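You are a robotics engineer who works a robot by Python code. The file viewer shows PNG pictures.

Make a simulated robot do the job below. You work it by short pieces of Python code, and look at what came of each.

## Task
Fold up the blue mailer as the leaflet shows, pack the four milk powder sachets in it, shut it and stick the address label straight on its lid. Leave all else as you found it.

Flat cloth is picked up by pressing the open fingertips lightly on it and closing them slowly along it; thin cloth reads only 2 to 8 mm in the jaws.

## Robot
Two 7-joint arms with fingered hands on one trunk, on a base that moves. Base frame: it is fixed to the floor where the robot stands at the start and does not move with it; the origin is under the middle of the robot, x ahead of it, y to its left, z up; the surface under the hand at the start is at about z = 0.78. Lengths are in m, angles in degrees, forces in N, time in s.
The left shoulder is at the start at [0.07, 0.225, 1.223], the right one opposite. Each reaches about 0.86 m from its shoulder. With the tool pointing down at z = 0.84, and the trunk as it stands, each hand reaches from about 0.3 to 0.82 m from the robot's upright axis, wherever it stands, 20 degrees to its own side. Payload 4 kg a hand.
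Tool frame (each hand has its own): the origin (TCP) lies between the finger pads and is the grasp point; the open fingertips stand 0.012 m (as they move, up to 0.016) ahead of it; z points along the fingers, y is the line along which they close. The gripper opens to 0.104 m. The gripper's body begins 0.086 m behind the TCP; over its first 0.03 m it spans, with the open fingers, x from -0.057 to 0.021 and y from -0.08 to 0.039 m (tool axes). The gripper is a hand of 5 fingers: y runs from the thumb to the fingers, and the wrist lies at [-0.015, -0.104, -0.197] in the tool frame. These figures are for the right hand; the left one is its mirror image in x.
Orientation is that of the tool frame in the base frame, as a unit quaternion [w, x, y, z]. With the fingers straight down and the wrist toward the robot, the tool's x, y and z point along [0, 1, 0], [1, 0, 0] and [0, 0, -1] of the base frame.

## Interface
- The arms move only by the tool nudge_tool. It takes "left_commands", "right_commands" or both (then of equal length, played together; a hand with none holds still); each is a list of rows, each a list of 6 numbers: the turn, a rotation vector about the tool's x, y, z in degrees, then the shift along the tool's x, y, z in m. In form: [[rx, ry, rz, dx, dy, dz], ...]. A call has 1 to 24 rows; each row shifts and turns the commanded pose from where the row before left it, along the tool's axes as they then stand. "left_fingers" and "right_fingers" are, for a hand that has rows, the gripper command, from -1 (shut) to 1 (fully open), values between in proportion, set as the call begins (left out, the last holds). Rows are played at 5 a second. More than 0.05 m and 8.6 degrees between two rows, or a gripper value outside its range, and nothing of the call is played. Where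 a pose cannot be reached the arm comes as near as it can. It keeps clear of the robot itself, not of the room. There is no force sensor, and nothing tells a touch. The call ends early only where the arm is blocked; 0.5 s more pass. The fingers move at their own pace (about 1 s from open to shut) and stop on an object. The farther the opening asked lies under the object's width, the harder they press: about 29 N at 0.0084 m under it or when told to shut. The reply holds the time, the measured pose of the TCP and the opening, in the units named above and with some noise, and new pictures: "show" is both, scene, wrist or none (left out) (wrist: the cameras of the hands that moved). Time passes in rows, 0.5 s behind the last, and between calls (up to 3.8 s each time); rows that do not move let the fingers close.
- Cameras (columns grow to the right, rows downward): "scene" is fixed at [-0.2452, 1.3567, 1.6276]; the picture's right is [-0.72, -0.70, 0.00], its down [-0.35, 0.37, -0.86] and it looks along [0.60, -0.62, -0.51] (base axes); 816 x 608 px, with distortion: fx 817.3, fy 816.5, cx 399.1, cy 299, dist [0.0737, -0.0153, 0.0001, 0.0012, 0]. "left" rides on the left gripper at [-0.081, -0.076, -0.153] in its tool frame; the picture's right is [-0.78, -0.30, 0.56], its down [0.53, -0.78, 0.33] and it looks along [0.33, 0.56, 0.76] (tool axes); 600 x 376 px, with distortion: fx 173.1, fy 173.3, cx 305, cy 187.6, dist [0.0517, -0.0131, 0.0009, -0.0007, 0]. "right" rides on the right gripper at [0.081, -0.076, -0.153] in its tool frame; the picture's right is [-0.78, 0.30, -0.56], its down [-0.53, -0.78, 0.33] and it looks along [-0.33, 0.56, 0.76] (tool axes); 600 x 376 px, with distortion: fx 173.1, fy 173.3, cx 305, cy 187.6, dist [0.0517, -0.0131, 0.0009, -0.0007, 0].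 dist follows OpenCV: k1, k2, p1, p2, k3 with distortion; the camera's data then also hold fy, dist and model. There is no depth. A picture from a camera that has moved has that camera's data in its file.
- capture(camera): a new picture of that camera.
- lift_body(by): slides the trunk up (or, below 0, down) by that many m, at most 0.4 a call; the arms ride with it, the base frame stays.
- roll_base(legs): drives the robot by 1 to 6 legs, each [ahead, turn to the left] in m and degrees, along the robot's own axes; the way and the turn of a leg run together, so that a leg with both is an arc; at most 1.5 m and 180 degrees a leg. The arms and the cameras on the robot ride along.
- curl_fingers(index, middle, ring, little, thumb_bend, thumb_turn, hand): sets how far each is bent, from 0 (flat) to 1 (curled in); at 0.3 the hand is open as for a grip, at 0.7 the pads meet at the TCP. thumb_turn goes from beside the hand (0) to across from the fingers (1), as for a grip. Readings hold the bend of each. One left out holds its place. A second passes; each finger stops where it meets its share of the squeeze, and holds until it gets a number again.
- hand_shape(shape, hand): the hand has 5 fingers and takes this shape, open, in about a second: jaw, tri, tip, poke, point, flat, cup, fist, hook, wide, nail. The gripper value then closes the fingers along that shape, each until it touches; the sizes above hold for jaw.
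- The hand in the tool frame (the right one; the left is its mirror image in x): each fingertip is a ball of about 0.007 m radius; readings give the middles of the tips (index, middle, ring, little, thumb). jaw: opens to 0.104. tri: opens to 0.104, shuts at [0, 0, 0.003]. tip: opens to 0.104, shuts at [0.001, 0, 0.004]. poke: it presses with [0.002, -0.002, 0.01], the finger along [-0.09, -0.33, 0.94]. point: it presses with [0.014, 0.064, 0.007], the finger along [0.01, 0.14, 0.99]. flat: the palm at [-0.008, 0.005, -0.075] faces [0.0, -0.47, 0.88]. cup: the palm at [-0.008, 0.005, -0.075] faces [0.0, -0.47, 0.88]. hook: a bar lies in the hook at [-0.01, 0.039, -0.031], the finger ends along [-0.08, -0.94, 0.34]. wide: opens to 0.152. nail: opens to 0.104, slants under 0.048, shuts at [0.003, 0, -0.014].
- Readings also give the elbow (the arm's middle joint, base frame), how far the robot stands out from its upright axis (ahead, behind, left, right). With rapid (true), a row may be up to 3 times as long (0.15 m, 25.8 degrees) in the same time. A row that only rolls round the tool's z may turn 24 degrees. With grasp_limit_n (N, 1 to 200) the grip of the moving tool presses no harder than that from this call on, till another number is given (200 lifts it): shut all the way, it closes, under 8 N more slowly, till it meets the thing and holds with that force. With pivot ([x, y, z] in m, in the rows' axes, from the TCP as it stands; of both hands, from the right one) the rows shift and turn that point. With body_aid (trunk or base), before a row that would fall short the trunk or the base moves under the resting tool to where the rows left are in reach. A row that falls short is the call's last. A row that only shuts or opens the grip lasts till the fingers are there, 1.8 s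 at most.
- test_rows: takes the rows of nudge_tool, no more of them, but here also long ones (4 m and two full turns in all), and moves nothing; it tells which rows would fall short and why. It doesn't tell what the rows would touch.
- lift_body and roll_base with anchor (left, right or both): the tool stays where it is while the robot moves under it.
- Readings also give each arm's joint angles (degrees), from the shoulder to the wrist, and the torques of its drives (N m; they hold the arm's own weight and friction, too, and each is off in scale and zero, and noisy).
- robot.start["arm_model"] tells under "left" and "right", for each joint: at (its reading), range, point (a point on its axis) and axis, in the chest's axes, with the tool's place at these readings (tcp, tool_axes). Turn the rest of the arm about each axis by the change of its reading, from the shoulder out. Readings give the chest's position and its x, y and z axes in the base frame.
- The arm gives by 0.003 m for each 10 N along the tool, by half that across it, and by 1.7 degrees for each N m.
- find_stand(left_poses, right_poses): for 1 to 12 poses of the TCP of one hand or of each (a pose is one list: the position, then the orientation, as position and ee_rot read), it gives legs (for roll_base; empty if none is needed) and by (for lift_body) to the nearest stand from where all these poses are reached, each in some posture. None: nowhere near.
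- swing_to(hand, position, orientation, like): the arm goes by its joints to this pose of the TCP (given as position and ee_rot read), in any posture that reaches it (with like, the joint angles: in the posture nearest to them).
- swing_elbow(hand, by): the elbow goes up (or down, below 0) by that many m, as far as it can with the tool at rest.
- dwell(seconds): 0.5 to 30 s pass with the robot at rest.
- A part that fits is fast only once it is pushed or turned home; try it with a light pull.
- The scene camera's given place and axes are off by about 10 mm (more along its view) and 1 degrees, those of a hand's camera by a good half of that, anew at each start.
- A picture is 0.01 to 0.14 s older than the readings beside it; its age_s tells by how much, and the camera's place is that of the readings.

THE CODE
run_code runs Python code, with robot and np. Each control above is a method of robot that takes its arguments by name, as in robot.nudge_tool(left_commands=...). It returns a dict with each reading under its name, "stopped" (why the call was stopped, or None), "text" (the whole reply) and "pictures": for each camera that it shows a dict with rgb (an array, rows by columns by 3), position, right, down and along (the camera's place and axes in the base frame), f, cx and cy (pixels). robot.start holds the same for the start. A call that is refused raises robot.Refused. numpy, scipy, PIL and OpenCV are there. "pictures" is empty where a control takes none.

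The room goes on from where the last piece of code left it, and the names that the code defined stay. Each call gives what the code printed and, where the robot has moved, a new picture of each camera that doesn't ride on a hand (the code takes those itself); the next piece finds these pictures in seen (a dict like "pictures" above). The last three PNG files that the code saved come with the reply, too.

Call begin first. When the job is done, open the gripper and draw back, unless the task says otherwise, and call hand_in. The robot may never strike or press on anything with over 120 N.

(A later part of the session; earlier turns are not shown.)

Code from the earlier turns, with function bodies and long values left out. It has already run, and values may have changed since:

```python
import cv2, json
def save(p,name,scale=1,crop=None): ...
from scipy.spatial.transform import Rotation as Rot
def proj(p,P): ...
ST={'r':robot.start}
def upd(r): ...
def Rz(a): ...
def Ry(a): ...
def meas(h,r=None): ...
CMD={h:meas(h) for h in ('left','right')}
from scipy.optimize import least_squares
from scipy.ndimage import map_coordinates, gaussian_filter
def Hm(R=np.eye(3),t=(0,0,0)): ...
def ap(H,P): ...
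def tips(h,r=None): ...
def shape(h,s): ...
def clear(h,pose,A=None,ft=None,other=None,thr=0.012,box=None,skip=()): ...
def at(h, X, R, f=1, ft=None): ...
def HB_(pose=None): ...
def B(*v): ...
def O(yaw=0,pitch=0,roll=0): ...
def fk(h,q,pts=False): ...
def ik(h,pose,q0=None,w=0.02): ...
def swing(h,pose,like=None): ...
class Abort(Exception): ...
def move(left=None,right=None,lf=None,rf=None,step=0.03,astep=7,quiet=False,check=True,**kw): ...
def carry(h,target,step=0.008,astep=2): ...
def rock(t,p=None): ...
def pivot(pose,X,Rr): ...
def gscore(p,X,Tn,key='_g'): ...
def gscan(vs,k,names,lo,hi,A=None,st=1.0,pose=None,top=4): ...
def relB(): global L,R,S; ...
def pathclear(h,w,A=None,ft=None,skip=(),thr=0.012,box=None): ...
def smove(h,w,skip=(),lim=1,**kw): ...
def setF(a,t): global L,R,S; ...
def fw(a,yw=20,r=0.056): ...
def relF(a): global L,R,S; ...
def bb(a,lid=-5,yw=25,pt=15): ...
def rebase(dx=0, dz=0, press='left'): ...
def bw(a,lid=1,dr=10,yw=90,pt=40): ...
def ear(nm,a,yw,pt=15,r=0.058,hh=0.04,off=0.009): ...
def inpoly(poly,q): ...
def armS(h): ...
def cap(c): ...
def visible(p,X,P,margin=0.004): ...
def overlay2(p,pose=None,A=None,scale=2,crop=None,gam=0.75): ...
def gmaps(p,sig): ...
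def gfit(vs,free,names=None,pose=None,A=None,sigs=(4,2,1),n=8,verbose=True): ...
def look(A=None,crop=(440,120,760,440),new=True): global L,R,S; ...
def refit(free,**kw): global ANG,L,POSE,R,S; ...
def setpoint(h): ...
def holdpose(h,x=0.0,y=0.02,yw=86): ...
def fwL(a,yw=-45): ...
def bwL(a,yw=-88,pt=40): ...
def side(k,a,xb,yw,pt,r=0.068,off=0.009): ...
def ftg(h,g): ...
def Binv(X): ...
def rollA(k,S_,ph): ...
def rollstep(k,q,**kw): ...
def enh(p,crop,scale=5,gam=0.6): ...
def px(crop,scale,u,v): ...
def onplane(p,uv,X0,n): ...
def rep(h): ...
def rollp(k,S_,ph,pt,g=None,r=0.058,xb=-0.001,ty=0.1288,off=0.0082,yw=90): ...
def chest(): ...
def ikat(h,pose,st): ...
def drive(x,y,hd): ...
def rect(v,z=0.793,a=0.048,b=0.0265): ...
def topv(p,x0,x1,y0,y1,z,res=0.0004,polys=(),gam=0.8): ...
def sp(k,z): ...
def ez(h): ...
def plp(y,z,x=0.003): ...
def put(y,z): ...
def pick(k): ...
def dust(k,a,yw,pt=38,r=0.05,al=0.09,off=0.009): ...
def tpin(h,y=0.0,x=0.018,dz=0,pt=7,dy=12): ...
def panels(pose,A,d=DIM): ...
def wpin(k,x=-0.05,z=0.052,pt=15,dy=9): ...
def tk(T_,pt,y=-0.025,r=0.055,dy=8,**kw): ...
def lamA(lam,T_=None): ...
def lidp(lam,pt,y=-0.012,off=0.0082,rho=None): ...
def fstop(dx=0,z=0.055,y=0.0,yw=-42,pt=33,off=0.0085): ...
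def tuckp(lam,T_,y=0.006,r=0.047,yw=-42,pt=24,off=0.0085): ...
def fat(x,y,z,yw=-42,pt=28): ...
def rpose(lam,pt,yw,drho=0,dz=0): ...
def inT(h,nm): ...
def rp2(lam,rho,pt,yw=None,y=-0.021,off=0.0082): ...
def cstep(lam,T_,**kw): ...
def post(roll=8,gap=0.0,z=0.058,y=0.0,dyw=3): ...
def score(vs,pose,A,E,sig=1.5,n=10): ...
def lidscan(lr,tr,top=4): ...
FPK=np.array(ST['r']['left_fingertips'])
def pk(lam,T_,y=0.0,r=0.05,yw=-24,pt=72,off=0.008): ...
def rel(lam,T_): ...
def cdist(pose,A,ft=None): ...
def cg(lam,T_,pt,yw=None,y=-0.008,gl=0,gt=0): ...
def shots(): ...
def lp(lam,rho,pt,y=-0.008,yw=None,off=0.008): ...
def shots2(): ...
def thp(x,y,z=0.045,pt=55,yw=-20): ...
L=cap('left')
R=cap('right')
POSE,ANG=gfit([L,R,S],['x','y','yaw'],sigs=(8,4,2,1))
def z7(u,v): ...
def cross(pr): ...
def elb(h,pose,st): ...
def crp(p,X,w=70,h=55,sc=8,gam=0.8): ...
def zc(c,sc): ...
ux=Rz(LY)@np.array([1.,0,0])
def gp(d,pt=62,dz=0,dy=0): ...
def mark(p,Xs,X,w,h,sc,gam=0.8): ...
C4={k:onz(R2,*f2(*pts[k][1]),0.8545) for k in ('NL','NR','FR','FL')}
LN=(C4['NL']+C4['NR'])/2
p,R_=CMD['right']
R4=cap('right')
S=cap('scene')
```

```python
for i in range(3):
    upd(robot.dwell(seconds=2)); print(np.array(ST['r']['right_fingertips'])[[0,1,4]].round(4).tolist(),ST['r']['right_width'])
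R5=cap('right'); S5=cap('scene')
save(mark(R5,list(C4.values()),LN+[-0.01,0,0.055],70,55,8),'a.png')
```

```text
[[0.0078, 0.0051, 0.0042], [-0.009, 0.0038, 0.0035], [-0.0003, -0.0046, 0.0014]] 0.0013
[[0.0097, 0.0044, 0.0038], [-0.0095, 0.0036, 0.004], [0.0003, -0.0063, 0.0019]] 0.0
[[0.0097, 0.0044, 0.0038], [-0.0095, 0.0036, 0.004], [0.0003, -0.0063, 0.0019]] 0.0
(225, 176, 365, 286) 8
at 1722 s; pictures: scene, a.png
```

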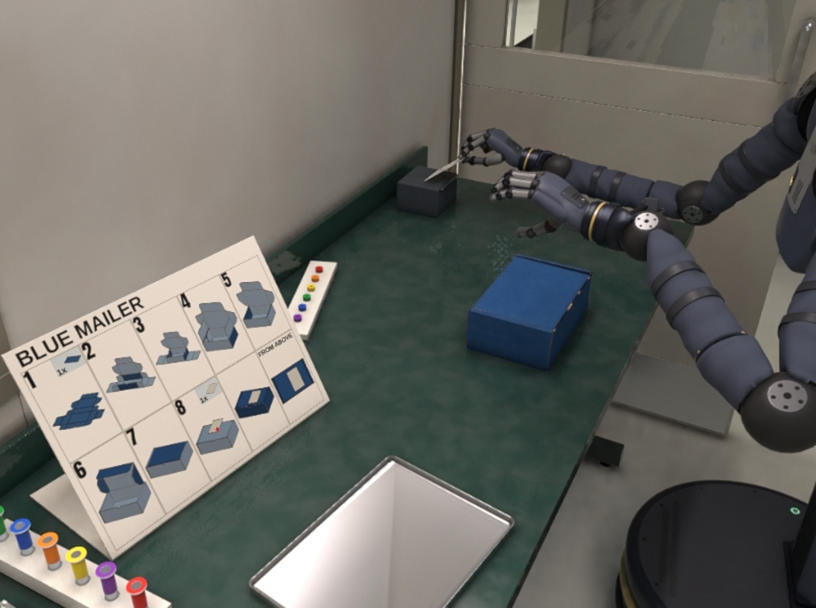

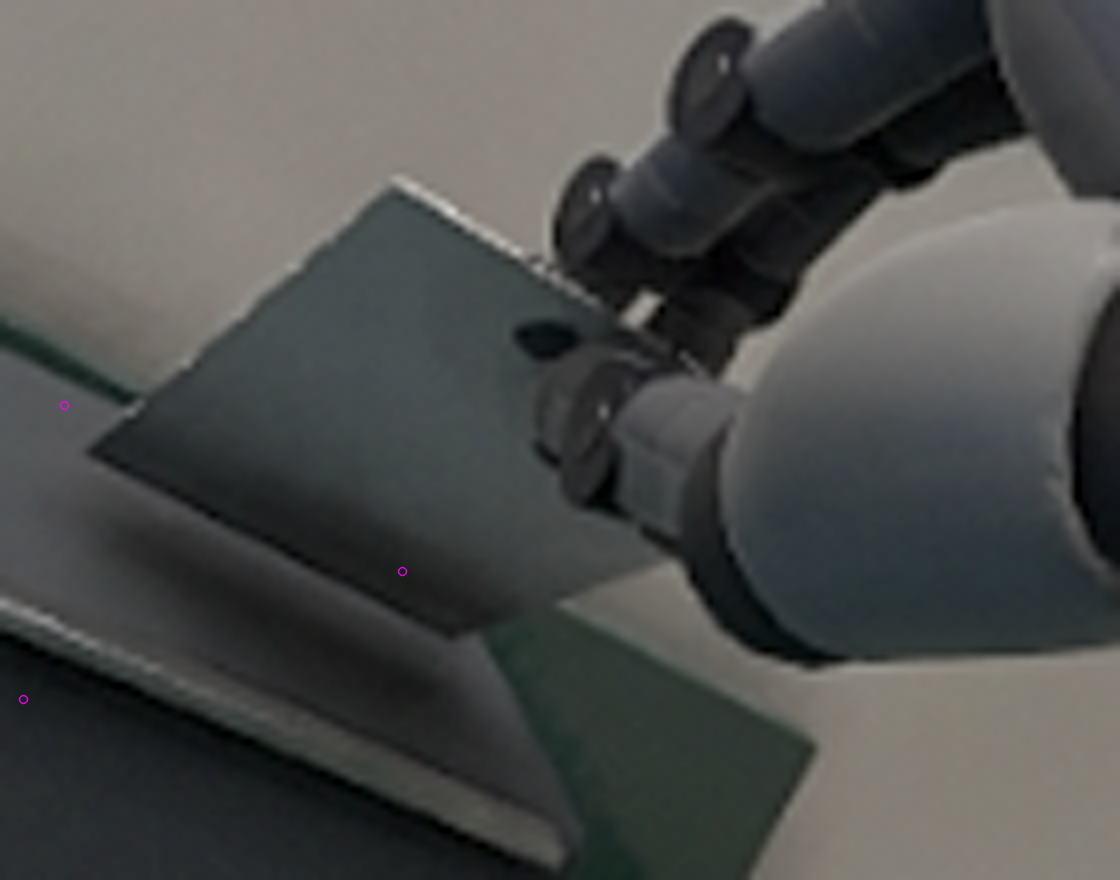

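```python
LL,LW=0.116,0.078
LC=np.array([[0,LW/2,0],[0,-LW/2,0],[LL,-LW/2,0],[LL,LW/2,0]])  # NL NR FR FL ; x from the held end to the far end, z printed side
def lH(v): return Hm(Rot.from_rotvec(np.radians(v[3:])).as_matrix(),np.array(v[:3]))
def lpnp(obs,v0,pin=None):
    def f(v):
        X=ap(lH(v),LC); r=[]
        for p,i,u in obs: r+=list(proj(p,X[[i]])[0]-np.array(u))
        if pin is not None: r.append(ap(np.linalg.inv(lH(v)),[pin])[0][2]*1000)
        return np.array(r)
    s=least_squares(f,v0,x_scale=[.001]*3+[1]*3); return s.x,s.fun.round(2)
def pinpt():
    t=tips('right'); return ((t[0]+t[1])/2+t[4])/2
def ldesc(H):
    x=H[:3,0]; y=H[:3,1]; return dict(near=H[:3,3].round(4),far=(H[:3,3]+LL*x).round(4),yaw=round(np.degrees(np.arctan2(x[1],x[0])),1),yaw_e=round(np.degrees(np.arctan2(-y[0],y[1])),1),tilt=round(np.degrees(np.arcsin(-x[2])),1),roll=round(np.degrees(np.arcsin(y[2])),1))
f5=zc((225,176),8)
v,res=lpnp([(R5,0,f5(394,184)),(R5,3,f5(88,453)),(R5,2,f5(455,639))],[0.848,-0.312,0.928,0,35,2],pinpt()); print(res,ldesc(lH(v)))
print('pinch in label frame',ap(np.linalg.inv(lH(v)),[pinpt()]))
Ht=Hm(meas('right')[1],meas('right')[0]); HL=np.linalg.inv(Ht)@lH(v); print(HL.round(4))
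save(mark(R5,ap(lH(v),LC),LN+[-0.01,0,0.055],70,55,8),'a.png'); save(mark(S5,ap(lH(v),LC),LN+[0,0,0.03],70,50,8),'c.png')
```

```text
[-0.02  0.12 -0.3  -0.24  0.31  0.19 -0.11] {'near': array([ 0.8513, -0.3129,  0.9249]), 'far': array([ 0.9453, -0.3105,  0.857 ]), 'yaw': np.float64(1.5), 'yaw_e': np.float64(0.8), 'tilt': np.float64(35.8), 'roll': np.float64(0.9)}
pinch in label frame [[ 0.0098  0.0007 -0.0001]]
[[-0.0135  0.9996 -0.0251 -0.0004]
 [-0.1343  0.0231  0.9907  0.0003]
 [ 0.9909  0.0167  0.1339 -0.0068]
 [ 0.      0.      0.      1.    ]]
(225, 176, 365, 286) 8
(389, 121, 529, 221) 8
at 1722 s; pictures: a.png, c.png
```

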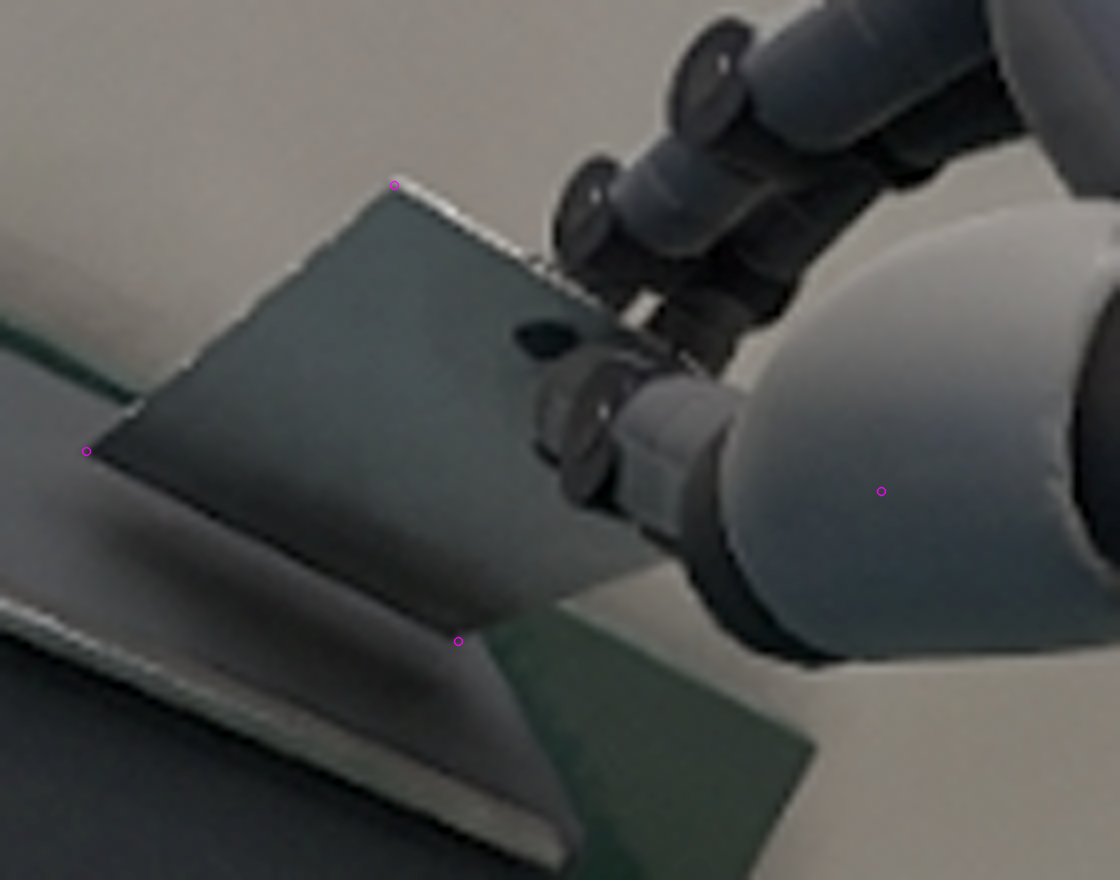

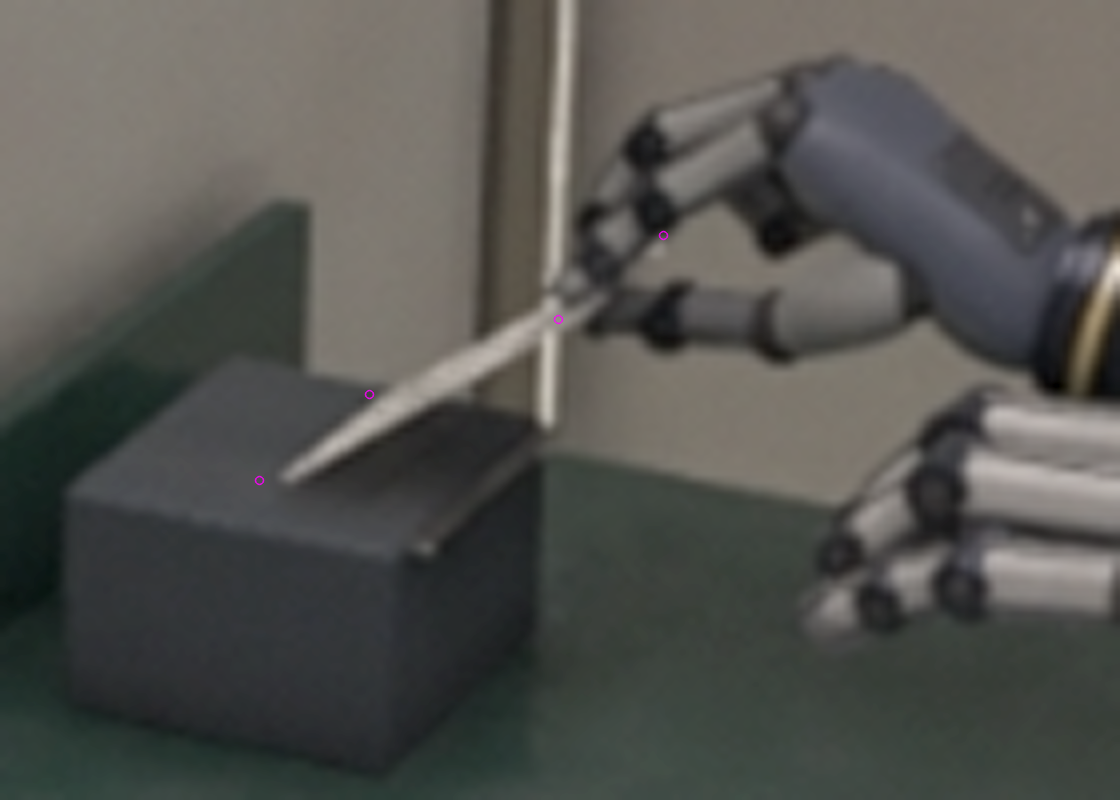

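```python
def lfit(vs,H0,sigs=(2,1),pin=None,free=range(6),verbose=True):
    s=np.linspace(0.04,0.96,16)[:,None]; P0=np.vstack([LC[i]+s*(LC[(i+1)%4]-LC[i]) for i in range(4)]); T0=np.vstack([np.tile((LC[(i+1)%4]-LC[i]),(16,1)) for i in range(4)]); T0/=np.linalg.norm(T0,axis=1,keepdims=True)
    c0=np.array([LL/2,0,0])
    def HH(x):
        R_=Rot.from_rotvec(np.radians(x[3:])).as_matrix(); return H0@Hm(R_,c0-R_@c0+x[:3]*0.001)
    V=[visible(p,ap(H0,P0),{}) for p in vs]; x=np.zeros(6); free=list(free)
    from scipy.optimize import minimize
    for sig in sigs:
        G=[gmaps(p,sig) for p in vs]
        def cost(z):
            y=np.zeros(6); y[free]=z; H=HH(y); X=ap(H,P0); Tn=T0@H[:3,:3].T; s=0
            for p,v,g3 in zip(vs,V,G):
                if not v.any(): continue
                uv=proj(p,X[v]); t=proj(p,X[v]+0.001*Tn[v])-uv; t/=np.linalg.norm(t,axis=1,keepdims=True)+1e-12
                a,b,c=[map_coordinates(g,[uv[:,1],uv[:,0]],order=1,cval=0) for g in g3]
                s+=(a*t[:,1]**2-2*b*t[:,0]*t[:,1]+c*t[:,0]**2).sum()
            if pin is not None: s-=3*(ap(np.linalg.inv(H),[pin])[0][2]*1000)**2
            return -s
        r=minimize(cost,x[free],method='Nelder-Mead',options=dict(initial_simplex=np.vstack([x[free],x[free]+np.eye(len(free))*sig]),maxfev=900,xatol=0.03,fatol=0.01)); x[free]=r.x
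    H=HH(x)
    if verbose: print('lfit %.2f n'%(-r.fun/max(1,sum(v.sum() for v in V))),[int(v.sum()) for v in V],x.round(1),{k:np.round(v,4).tolist() for k,v in ldesc(H).items()})
    return H
def Htool(): m=meas('right'); return Hm(m[1],m[0])
def track():
    global HL,R
    R=cap('right'); H=lfit([R],Htool()@HL,pin=pinpt()); HL=np.linalg.inv(Htool())@H
    print('  in hand: near',(HL[:3,3]*1000).round(1),'dir',np.degrees(HL[:2,0]).round(1),'pinch',(ap(np.linalg.inv(H),[pinpt()])[0]*1000).round(1)); return H
p,R_=CMD['right']
move(right=(p+[0,0,0.015],R_),step=0.005)
H=track(); upd(robot.dwell(seconds=4)); H=track()
save(mark(R,ap(H,LC),H[:3,3],70,55,8),'a.png')
```

```text
right at [ 0.8573 -0.3107  0.9374] err [ 1.1  1.5 -3. ] ang 0.2 w 0.0 J [30, 19, 3, 65, -34, 3, 50]
lfit 3.13 n [47] [ 0.2 -1.5  0.3 -0.2 -0.3 -0.4] {'near': [0.8516, -0.3124, 0.9407], 'far': [0.946, -0.3107, 0.8732], 'yaw': 1.0, 'yaw_e': 0.7, 'tilt': 35.5, 'roll': 0.5}
  in hand: near [-1.5  0.2 -6.6] dir [-1.1 -7.4] pinch [ 9.6  1.9 -0.1]
lfit 3.12 n [47] [-0.5 -0.1 -0.1  0.1  0.1 -0.4] {'near': [0.8513, -0.312, 0.941], 'far': [0.9455, -0.3112, 0.8734], 'yaw': 0.5, 'yaw_e': 0.3, 'tilt': 35.6, 'roll': 0.3}
  in hand: near [-1.1  0.3 -7. ] dir [-1.6 -7.5] pinch [10.   1.6 -0.2]
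(236, 163, 376, 273) 8
at 1727 s; pictures: scene, a.png
```

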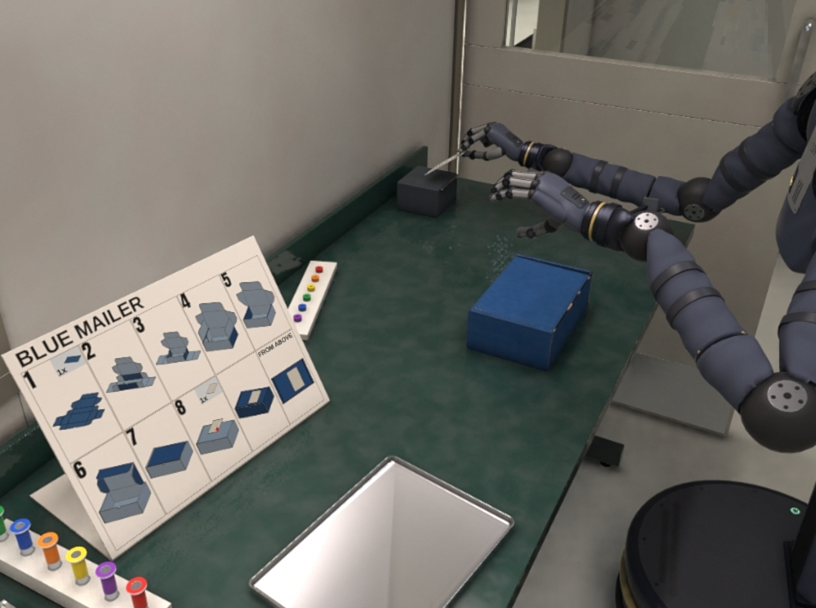

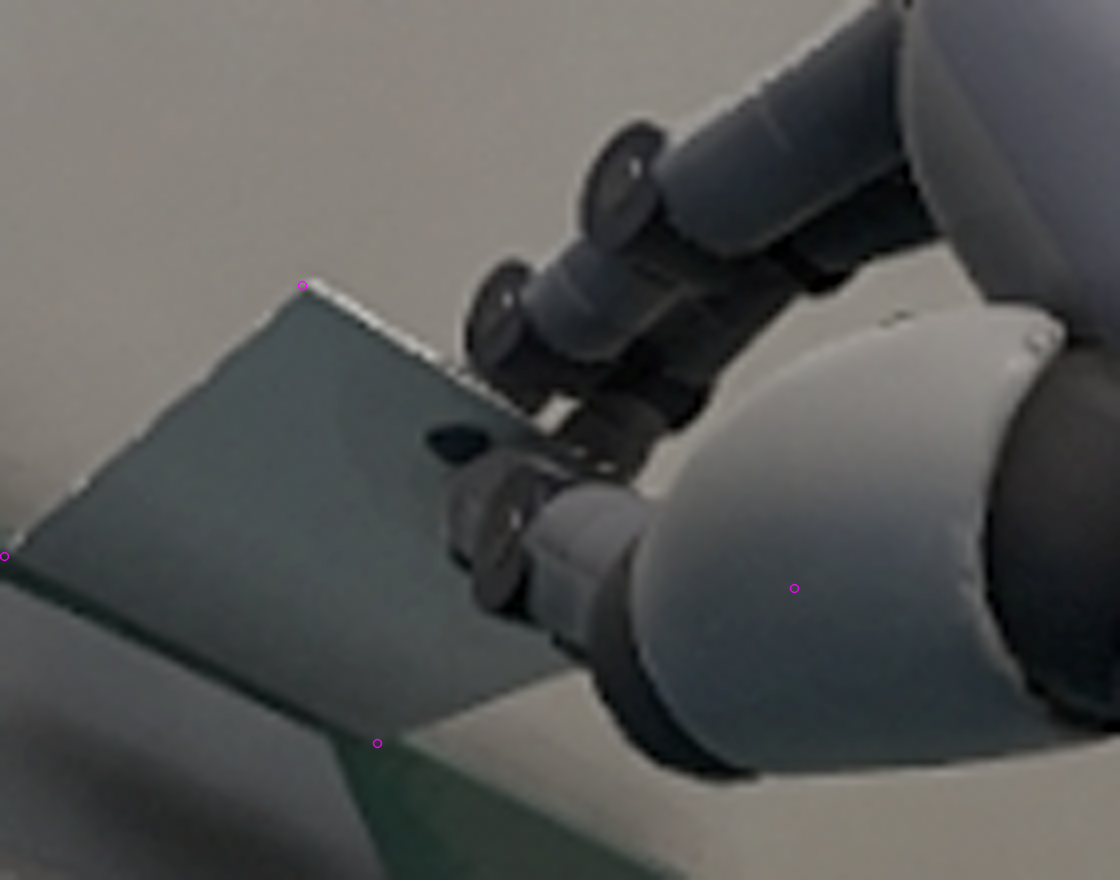

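```python
Pr=(B(-0.05,-0.0204,0.105),O(POSE[3],58))
for st in [(-0.08,0.10,1.18,0),(-0.08,0.16,1.18,0),(-0.10,0.12,1.18,-8),(-0.06,0.12,1.18,-10),(-0.05,0.2,1.18,-10),(-0.11,-0.065,1.18,10),(-0.1,0.05,1.18,0)]:
    print(st); print('  R',elb('right',Pr,np.array(st)))
    for yw in (-55,-75):
        Pl=at('left',B(0.046,-0.0204,0.09),O(yw,19),0,FPK); print('  L',yw,elb('left',Pl,np.array(st)))
```

```text
(-0.08, 0.1, 1.18, 0)
  R ([16, 16, -57, 104, -68, -58, 83], 0.0, [[-0.01, -0.125, 1.18], [0.091, -0.202, 0.875], [0.257, 0.059, 0.903]])
  L -55 ([44, 9, -35, 73, 55, -55, -29], 0.0, [[-0.01, 0.325, 1.18], [0.229, 0.368, 0.956], [0.495, 0.223, 1.027]])
  L -75 ([52, 6, -31, 55, 74, -67, -59], 0.0, [[-0.01, 0.325, 1.18], [0.259, 0.347, 0.99], [0.549, 0.242, 1.027]])
(-0.08, 0.16, 1.18, 0)
  R ([14, 25, -52, 109, -65, -54, 86], 0.0, [[-0.01, -0.065, 1.18], [0.073, -0.191, 0.886], [0.257, 0.059, 0.903]])
  L -55 ([46, 2, -37, 68, 50, -53, -25], 0.0, [[-0.01, 0.385, 1.18], [0.239, 0.387, 0.963], [0.495, 0.223, 1.027]])
  L -75 ([54, -1, -32, 50, 70, -63, -58], 0.0, [[-0.01, 0.385, 1.18], [0.266, 0.367, 1.0], [0.549, 0.242, 1.027]])
(-0.1, 0.12, 1.18, -8)
  R ([20, 11, -57, 97, -67, -50, 83], 0.0, [[-0.062, -0.113, 1.18], [0.054, -0.175, 0.877], [0.257, 0.059, 0.903]])
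  L -55 ([43, 16, -32, 76, 55, -54, -25], 0.0, [[0.0, 0.333, 1.18], [0.238, 0.383, 0.956], [0.495, 0.223, 1.027]])
  L -75 ([50, 13, -28, 59, 74, -66, -56], 0.0, [[0.0, 0.333, 1.18], [0.266, 0.361, 0.985], [0.549, 0.242, 1.027]])
(-0.06, 0.12, 1.18, -10)
  R ([17, 12, -60, 102, -68, -52, 82], 0.0, [[-0.03, -0.114, 1.18], [0.063, -0.182, 0.87], [0.257, 0.059, 0.903]])
  L -55 ([36, 22, -32, 89, 52, -55, -17], 0.0, [[0.048, 0.329, 1.18], [0.261, 0.408, 0.94], [0.495, 0.223, 1.027]])
  L -75 ([42, 19, -28, 75, 73, -65, -47], 0.0, [[0.048, 0.329, 1.18], [0.285, 0.389, 0.958], [0.549, 0.242, 1.027]])
(-0.05, 0.2, 1.18, -10)
  R ([13, 23, -54, 109, -65, -46, 85], 0.0, [[-0.02, -0.034, 1.18], [0.04, -0.163, 0.882], [0.257, 0.059, 0.903]])
  L -55 ([39, 13, -37, 85, 42, -54, -10], 0.0, [[0.058, 0.409, 1.18], [0.283, 0.432, 0.939], [0.495, 0.223, 1.027]])
  L -75 ([44, 11, -33, 72, 66, -61, -42], 0.0, [[0.058, 0.409, 1.18], [0.303, 0.418, 0.959], [0.549, 0.242, 1.027]])
(-0.11, -0.065, 1.18, 10)
  R ([25, 0, -60, 83, -71, -69, 85], 0.0, [[-0.002, -0.275, 1.18], [0.143, -0.229, 0.887], [0.257, 0.059, 0.903]])
  L -55 ([54, 8, -29, 50, 72, -62, -57], 0.0, [[-0.08, 0.169, 1.18], [0.186, 0.25, 1.002], [0.495, 0.223, 1.027]])
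  L -75 ([73, -1, -35, 7, 91, -73, -93], 5.0, [[-0.08, 0.169, 1.18], [0.239, 0.205, 1.102], [0.539, 0.239, 1.029]])
(-0.1, 0.05, 1.18, 0)
  R ([21, 8, -59, 95, -69, -59, 83], 0.0, [[-0.03, -0.175, 1.18], [0.096, -0.205, 0.876], [0.257, 0.059, 0.903]])
  L -55 ([46, 13, -31, 69, 62, -57, -36], 0.0, [[-0.03, 0.275, 1.18], [0.213, 0.338, 0.965], [0.495, 0.223, 1.027]])
  L -75 ([55, 8, -28, 48, 78, -70, -66], 0.0, [[-0.03, 0.275, 1.18], [0.248, 0.313, 1.005], [0.549, 0.242, 1.027]])
at 1727 s; pictures: none, as the robot has not moved
```

```python
p,R_=CMD['right']
move(right=[(p+[-0.02,0,0.05],R_),(np.array([0.68,-0.24,1.02]),O(5,60)),(np.array([0.60,-0.17,1.02]),O(10,58))],step=0.015,astep=4)
H=track()
drive(-0.08,0.11,0)
H=track(); print(meas('left')[0],meas('right')[0])
```

```text
right at [ 0.6006 -0.1669  1.0159] err [ 0.6  3.1 -4.1] ang 0.1 w 0.0 J [-1, 31, -14, 133, -26, -42, 50]
lfit 3.12 n [47] [-3.   1.6 -0.2 -0.1  0.2  2. ] {'near': [0.5928, -0.1697, 1.0217], 'far': [0.6806, -0.1536, 0.9476], 'yaw': 10.4, 'yaw_e': 9.5, 'tilt': 39.8, 'roll': 1.1}
  in hand: near [ -1.4   0.6 -10. ] dir [ 0.4 -7.7] pinch [12.7  1.1 -0. ]
[[0, -64.49877397531361], [-0.18528275921590587, 0], [0, 54.38711235212101]]
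[-0.0747  0.1072  1.1816 -1.3691] 
lfit 3.22 n [47] [ 4.1  0.  -0.1  0.8 -0.1 -1.1] {'near': [0.4573, -0.1301, 1.0195], 'far': [0.5465, -0.1341, 0.9455], 'yaw': -2.5, 'yaw_e': -3.4, 'tilt': 39.7, 'roll': 1.0}
  in hand: near [-0.2 -0.  -5.9] dir [-0.8 -7.7] pinch [ 8.6  0.1 -0.1]
[0.4764 0.2801 1.0804] [ 0.4623 -0.1301  1.0164]
at 1741 s; pictures: scene
```

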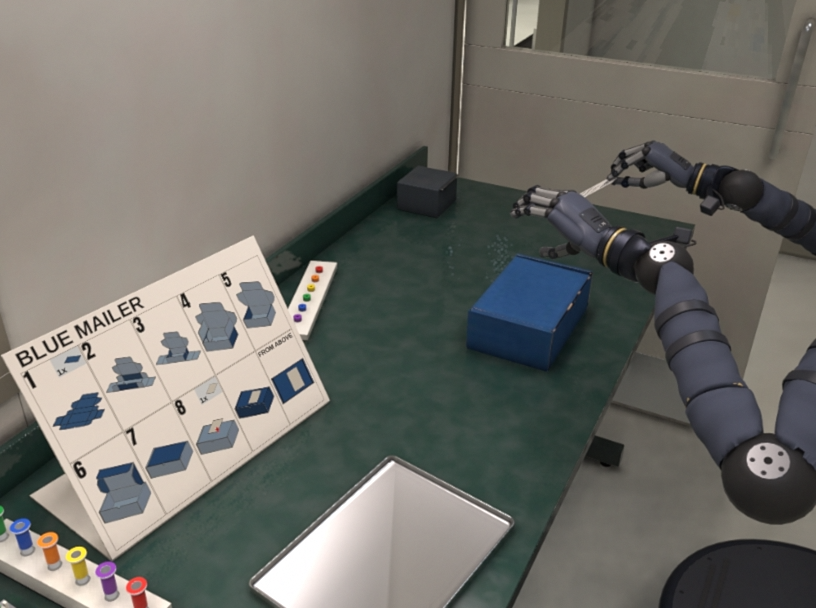

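```python
shape('left','poke')
def lpk(x,y,z,yw=-72,pt=19): return at('left',B(x,y,z),O(yw,pt),0,FPK)
print(np.array(ST['r']['left_fingertips']).round(4), FPK)
smove('left',[lpk(0.06,0.06,0.20,-45,30),lpk(0.07,0.03,0.14)])
hov=(B(-0.045,-0.0204,0.19),O(POSE[3]+1,60))
smove('right',hov,step=0.015,astep=4)
refit(['x','y','yaw','Lid'])
H=lfit([L,R,S],Htool()@HL,pin=pinpt())
def ov(p,H,sc=2,crop=None):
    im=overlay2(p,scale=sc).copy()
    for Hh_,col in ((H,(255,0,255)),(HT_(),(0,255,0))):
        X=ap(Hh_,LC); pts=np.vstack([np.linspace(X[i],X[(i+1)%4],14) for i in range(4)])
        for u in proj(p,pts): cv2.circle(im,tuple(np.round(((u+.5)*sc-.5)*8).astype(int).tolist()),10,col,-1,cv2.LINE_AA,3)
    return im if crop is None else im[crop[1]*sc:crop[3]*sc,crop[0]*sc:crop[2]*sc]
def HT_():
    a=B(-LL/2,-0.0204,0.0800); b=B(LL/2,-0.0204,0.0835); x=(b-a)/np.linalg.norm(b-a); y=Rz(POSE[3])[:,1]; return Hm(np.c_[x,y,np.cross(x,y)],a)
save(ov(L,H),'a.png'); save(ov(R,H),'b.png'); save(ov(S,H,4,(430,170,690,390)),'c.png')
```

```text
[[-0.0025  0.0044  0.004 ]
 [ 0.0089 -0.003  -0.0444]
 [ 0.0239 -0.0073 -0.0532]
 [ 0.0375 -0.0079 -0.0549]
 [-0.0124  0.0008 -0.0375]] [[-0.0026  0.0013  0.0033]
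 [ 0.0099 -0.0036 -0.0472]
 [ 0.0246 -0.0065 -0.0544]
 [ 0.0377 -0.0088 -0.0612]
 [-0.0063 -0.0036 -0.0409]]
left at [0.6022 0.1319 0.9247] err [1.8 0.8 0. ] ang 0.2 w 0.0001 J [70, 25, -70, 60, 112, -50, -55]
right at [0.4836 0.0764 0.9733] err [-0.6 -0.1  1.3] ang 0.5 w 0.0 J [15, 12, -48, 115, -59, -53, 64]
gfit 3.19 {'x': 0.5277, 'y': 0.0991, 'yaw': 0.3, 'Lid': 91.5}
lfit 3.44 n [50, 48, 0] [-1.9 -0.1 -1.6 -3.8  0.7  0.4] {'near': [0.4764, 0.0756, 0.9768], 'far': [0.567, 0.0774, 0.9044], 'yaw': 1.1, 'yaw_e': 2.2, 'tilt': 38.6, 'roll': -1.3}
at 1749 s; pictures: scene, a.png, b.png, c.png
```

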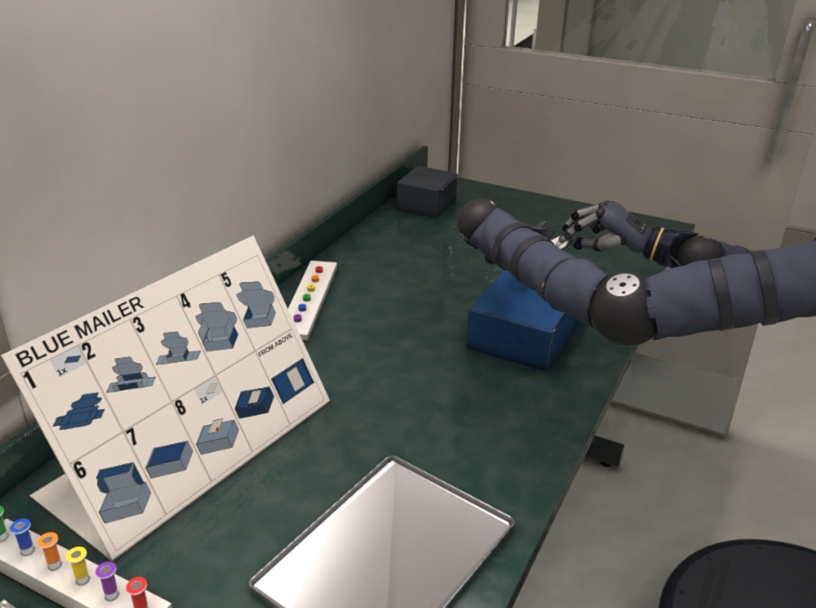

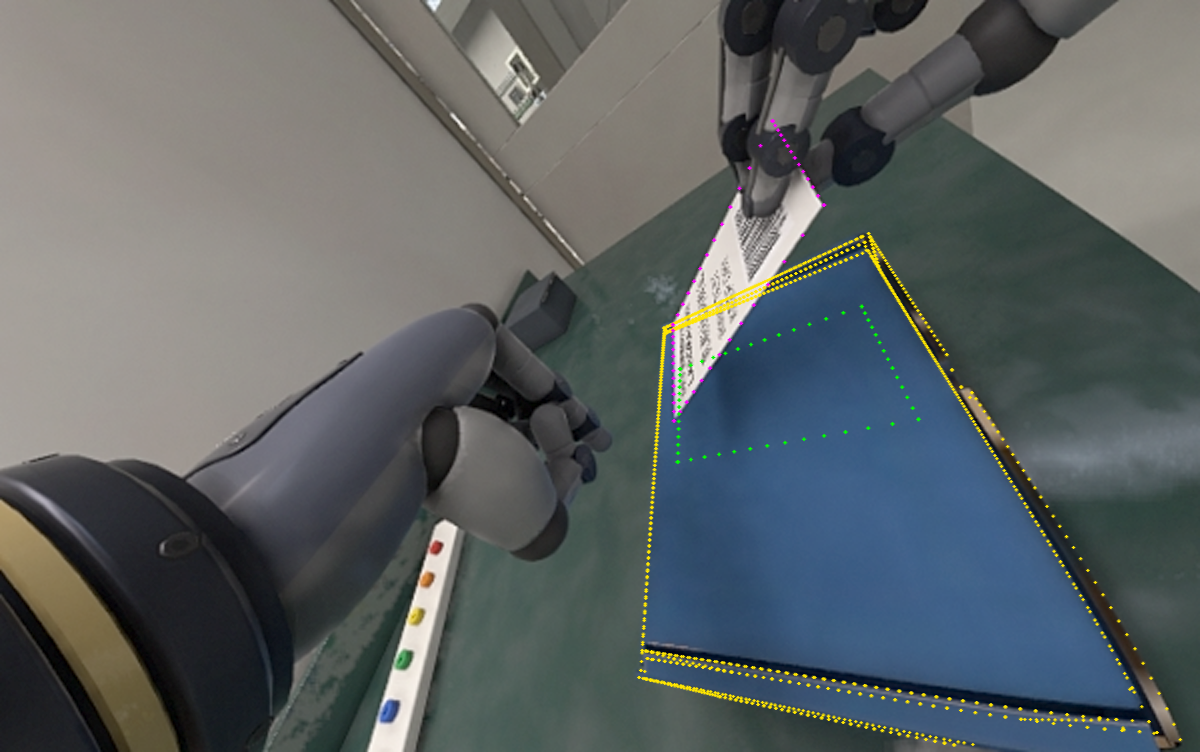

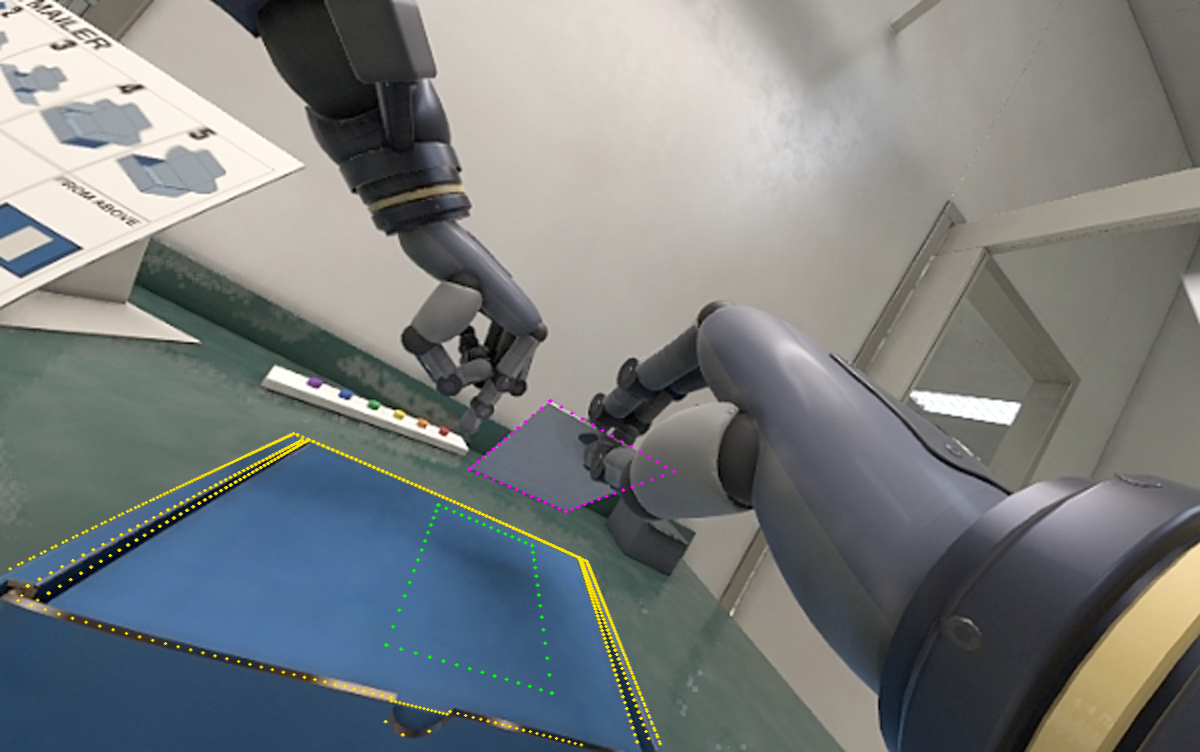

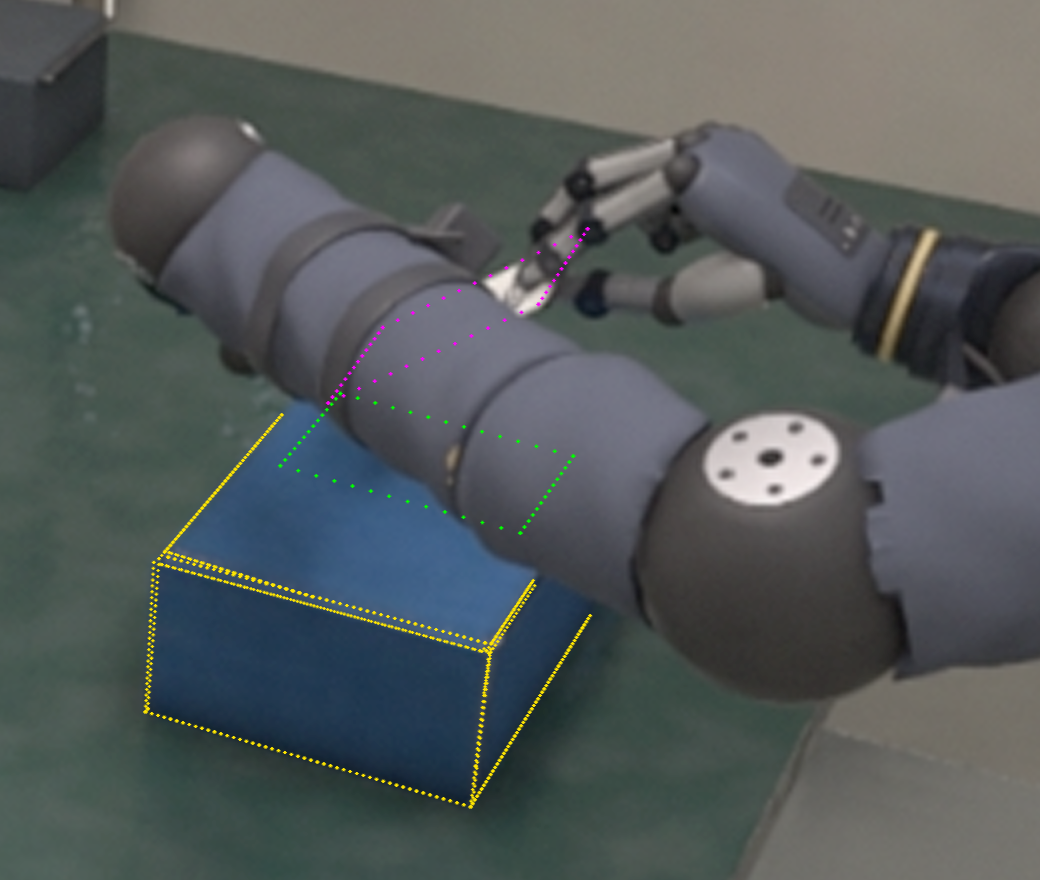

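```python
HL=np.linalg.inv(Htool())@H; print(HL.round(4))
def inbox(H):
    Hb=np.linalg.inv(HB_())@H; C=ap(Hb,LC); d=ldesc(Hb)
    print('in box: far',d['far'],'near',d['near'],'yaw',d['yaw'],d['yaw_e'],'tilt',d['tilt'],'roll',d['roll'],'corner z',C[:,2].round(4)); return Hb
Hb=inbox(H)
FAR=np.array([0.059,-0.0204,0.0835])
def want(tilt,dz=0):
    R_=Rz(POSE[3])@Ry(tilt); return Hm(R_,B(*FAR)+[0,0,dz]-R_@np.array([LL,0,0]))
def corr(Hw,H):
    # move the commanded pose by the rigid motion that takes H to Hw
    D=Hw@np.linalg.inv(H); c=D@Hm(CMD['right'][1],CMD['right'][0]); return (c[:3,3],c[:3,:3])
t=corr(want(39,0.006),H); print(t, clear('right',t,other=meas('left'),thr=0.03))
move(left=lpk(0.075,0.035,0.125),quiet=True)
move(right=t,step=0.008,astep=2)
refit(['x','y','yaw','Lid'])
H=lfit([L,R],Htool()@HL,pin=pinpt()); Hb=inbox(H)
save(ov(L,H,4,(250,60,550,330)),'a.png'); save(ov(R,H,4,(120,130,400,350)),'b.png')
```

```text
[[-0.0062  0.9995  0.0313 -0.0006]
 [-0.1456 -0.0318  0.9888 -0.0006]
 [ 0.9893  0.0016  0.1457 -0.0079]
 [ 0.      0.      0.      1.    ]]
in box: far [ 0.0392 -0.022   0.1224] near [-0.0514 -0.0233  0.1948] yaw 0.8 1.9 tilt 38.6 roll -1.3 corner z [0.1939 0.1957 0.1233 0.1215]
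(array([0.5044, 0.0794, 0.9397]), array([[ 0.0056,  0.5054,  0.8629],
       [ 0.9997, -0.0229,  0.0069],
       [ 0.0232,  0.8626, -0.5053]])) {}
right at [0.5036 0.08   0.9395] err [-0.8  0.6 -0.2] ang 0.3 w 0.0 J [15, 10, -48, 106, -65, -52, 73]
gfit 3.22 {'x': 0.5282, 'y': 0.0984, 'yaw': 0.4, 'Lid': 91.2}
lfit 3.51 n [49, 48] [ 0.7 -1.3  1.1 -0.5 -0.  -0.1] {'near': [0.4977, 0.0782, 0.9434], 'far': [0.588, 0.078, 0.8705], 'yaw': -0.1, 'yaw_e': 0.5, 'tilt': 38.9, 'roll': -0.7}
in box: far [ 0.0596 -0.0208  0.0885] near [-0.0306 -0.02    0.1614] yaw -0.5 0.0 tilt 38.9 roll -0.7 corner z [0.1609 0.1619 0.089  0.0881]
at 1752 s; pictures: scene, a.png, b.png
```

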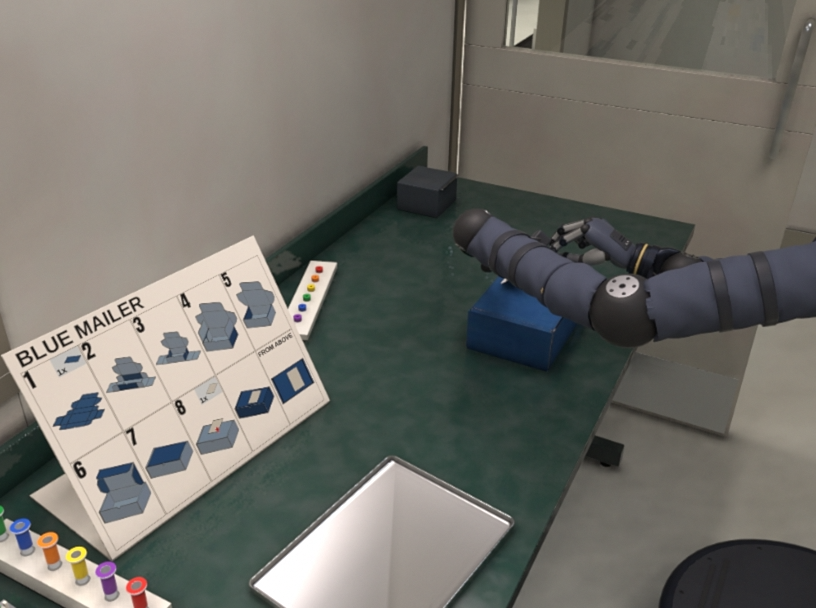

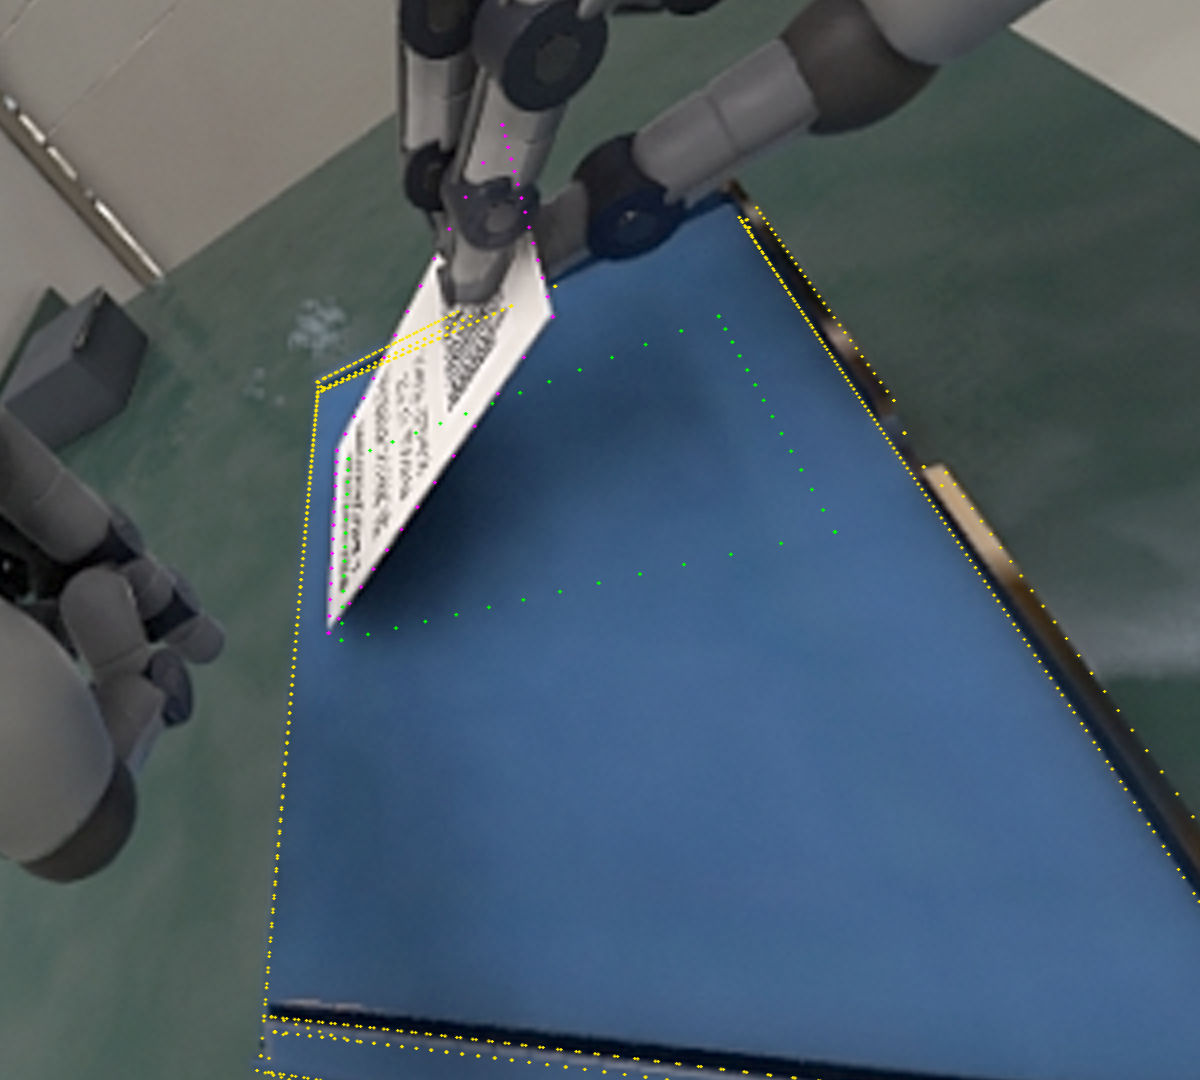

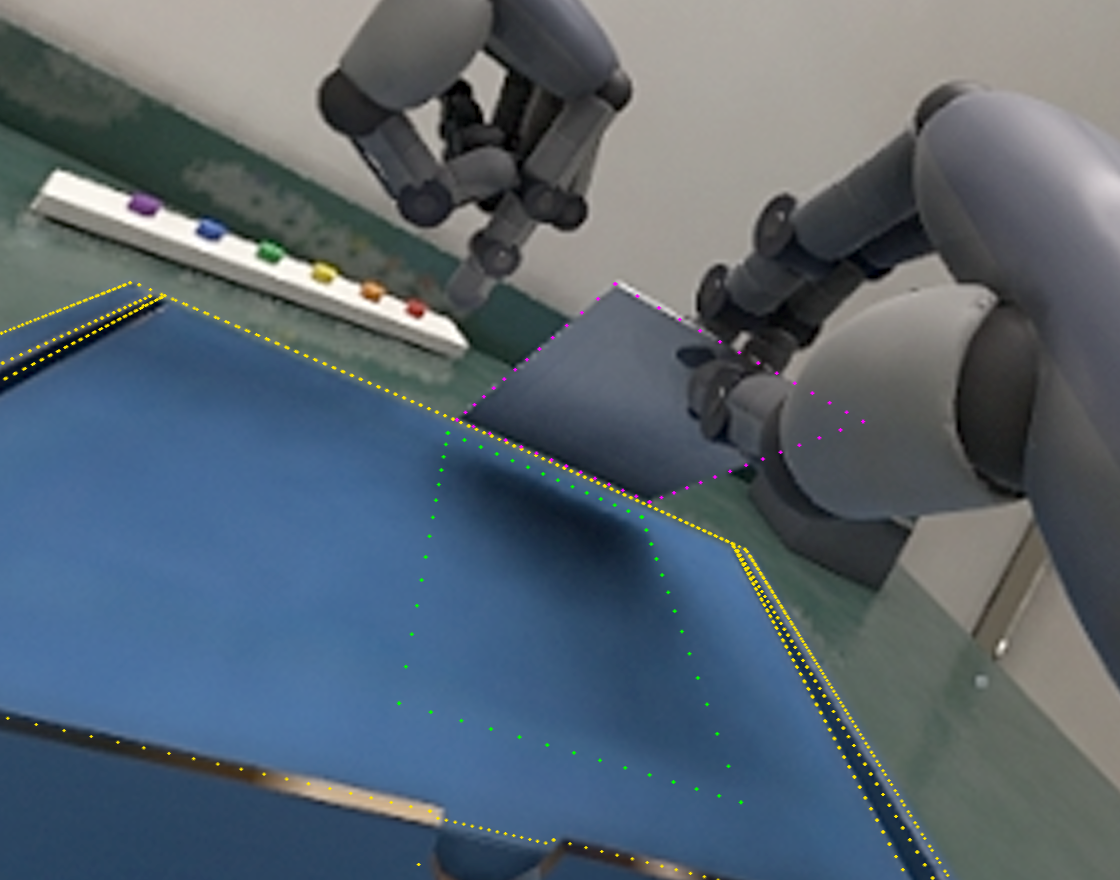

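```python
HL=np.linalg.inv(Htool())@H
pin_t=np.linalg.inv(Htool())@np.r_[pinpt(),1]; dpin=LL-ap(np.linalg.inv(H),[pinpt()])[0][0]; print(pin_t,dpin)
c0=(CMD['right'][0].copy(),CMD['right'][1].copy()); pin0=c0[0]+c0[1]@pin_t[:3]
yb=Rz(POSE[3])[:,1]
def arc(tilt,dp,d):
    R_=Rot.from_rotvec(yb*np.radians(dp)).as_matrix()@c0[1]
    ex=Rz(POSE[3])[:,0]; far=pin0+dpin*(ex*np.cos(np.radians(38.9))-np.array([0,0,np.sin(np.radians(38.9))]))+[0,0,-0.005]-ex*0.0006
    pn=far-d*(ex*np.cos(np.radians(tilt))-np.array([0,0,np.sin(np.radians(tilt))]))
    return (pn-R_@pin_t[:3],R_)
w=[arc(38.9,0,dpin),arc(34,1,dpin-0.0004),arc(29.5,2,dpin-0.0008),arc(25,3.5,dpin-0.0013)]
print([ (Binv(x[0]).round(4)) for x in w])
move(right=w,step=0.004)
refit(['x','y','yaw','Lid'])
H=lfit([L,R],want(25),sigs=(3,2,1),pin=pinpt()); Hb=inbox(H); print('pinch',ap(np.linalg.inv(H),[pinpt()]).round(4))
save(ov(L,H,4,(250,60,550,330)),'a.png'); save(ov(R,H,4,(120,130,400,350)),'b.png')
```

```text
[-0.0004 -0.0011  0.0031  1.    ] 0.10569117316862976
[array([[-0.0246, -0.0189,  0.1527]]), array([[-0.0296, -0.0189,  0.1452]]), array([[-0.0335, -0.0189,  0.138 ]]), array([[-0.0368, -0.0189,  0.1306]])]
right at [0.4917 0.0792 0.9128] err [ 0.2 -0.1  0.2] ang 0.2 w 0.0 J [13, 10, -48, 107, -64, -52, 72]
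gfit 3.18 {'x': 0.5282, 'y': 0.0984, 'yaw': 0.4, 'Lid': 91.8}
lfit 3.40 n [51, 39] [ 0.4 -0.2 -0.9  0.7  1.7 -1.1] {'near': [0.483, 0.0786, 0.9151], 'far': [0.5866, 0.0771, 0.863], 'yaw': -0.8, 'yaw_e': -0.9, 'tilt': 26.7, 'roll': 0.1}
in box: far [ 0.0582 -0.0217  0.081 ] near [-0.0454 -0.0194  0.1331] yaw -1.3 -1.3 tilt 26.7 roll 0.1 corner z [0.1332 0.133  0.0809 0.081 ]
pinch [[ 0.0115  0.0011 -0.0002]]
at 1754 s; pictures: scene, a.png, b.png
```

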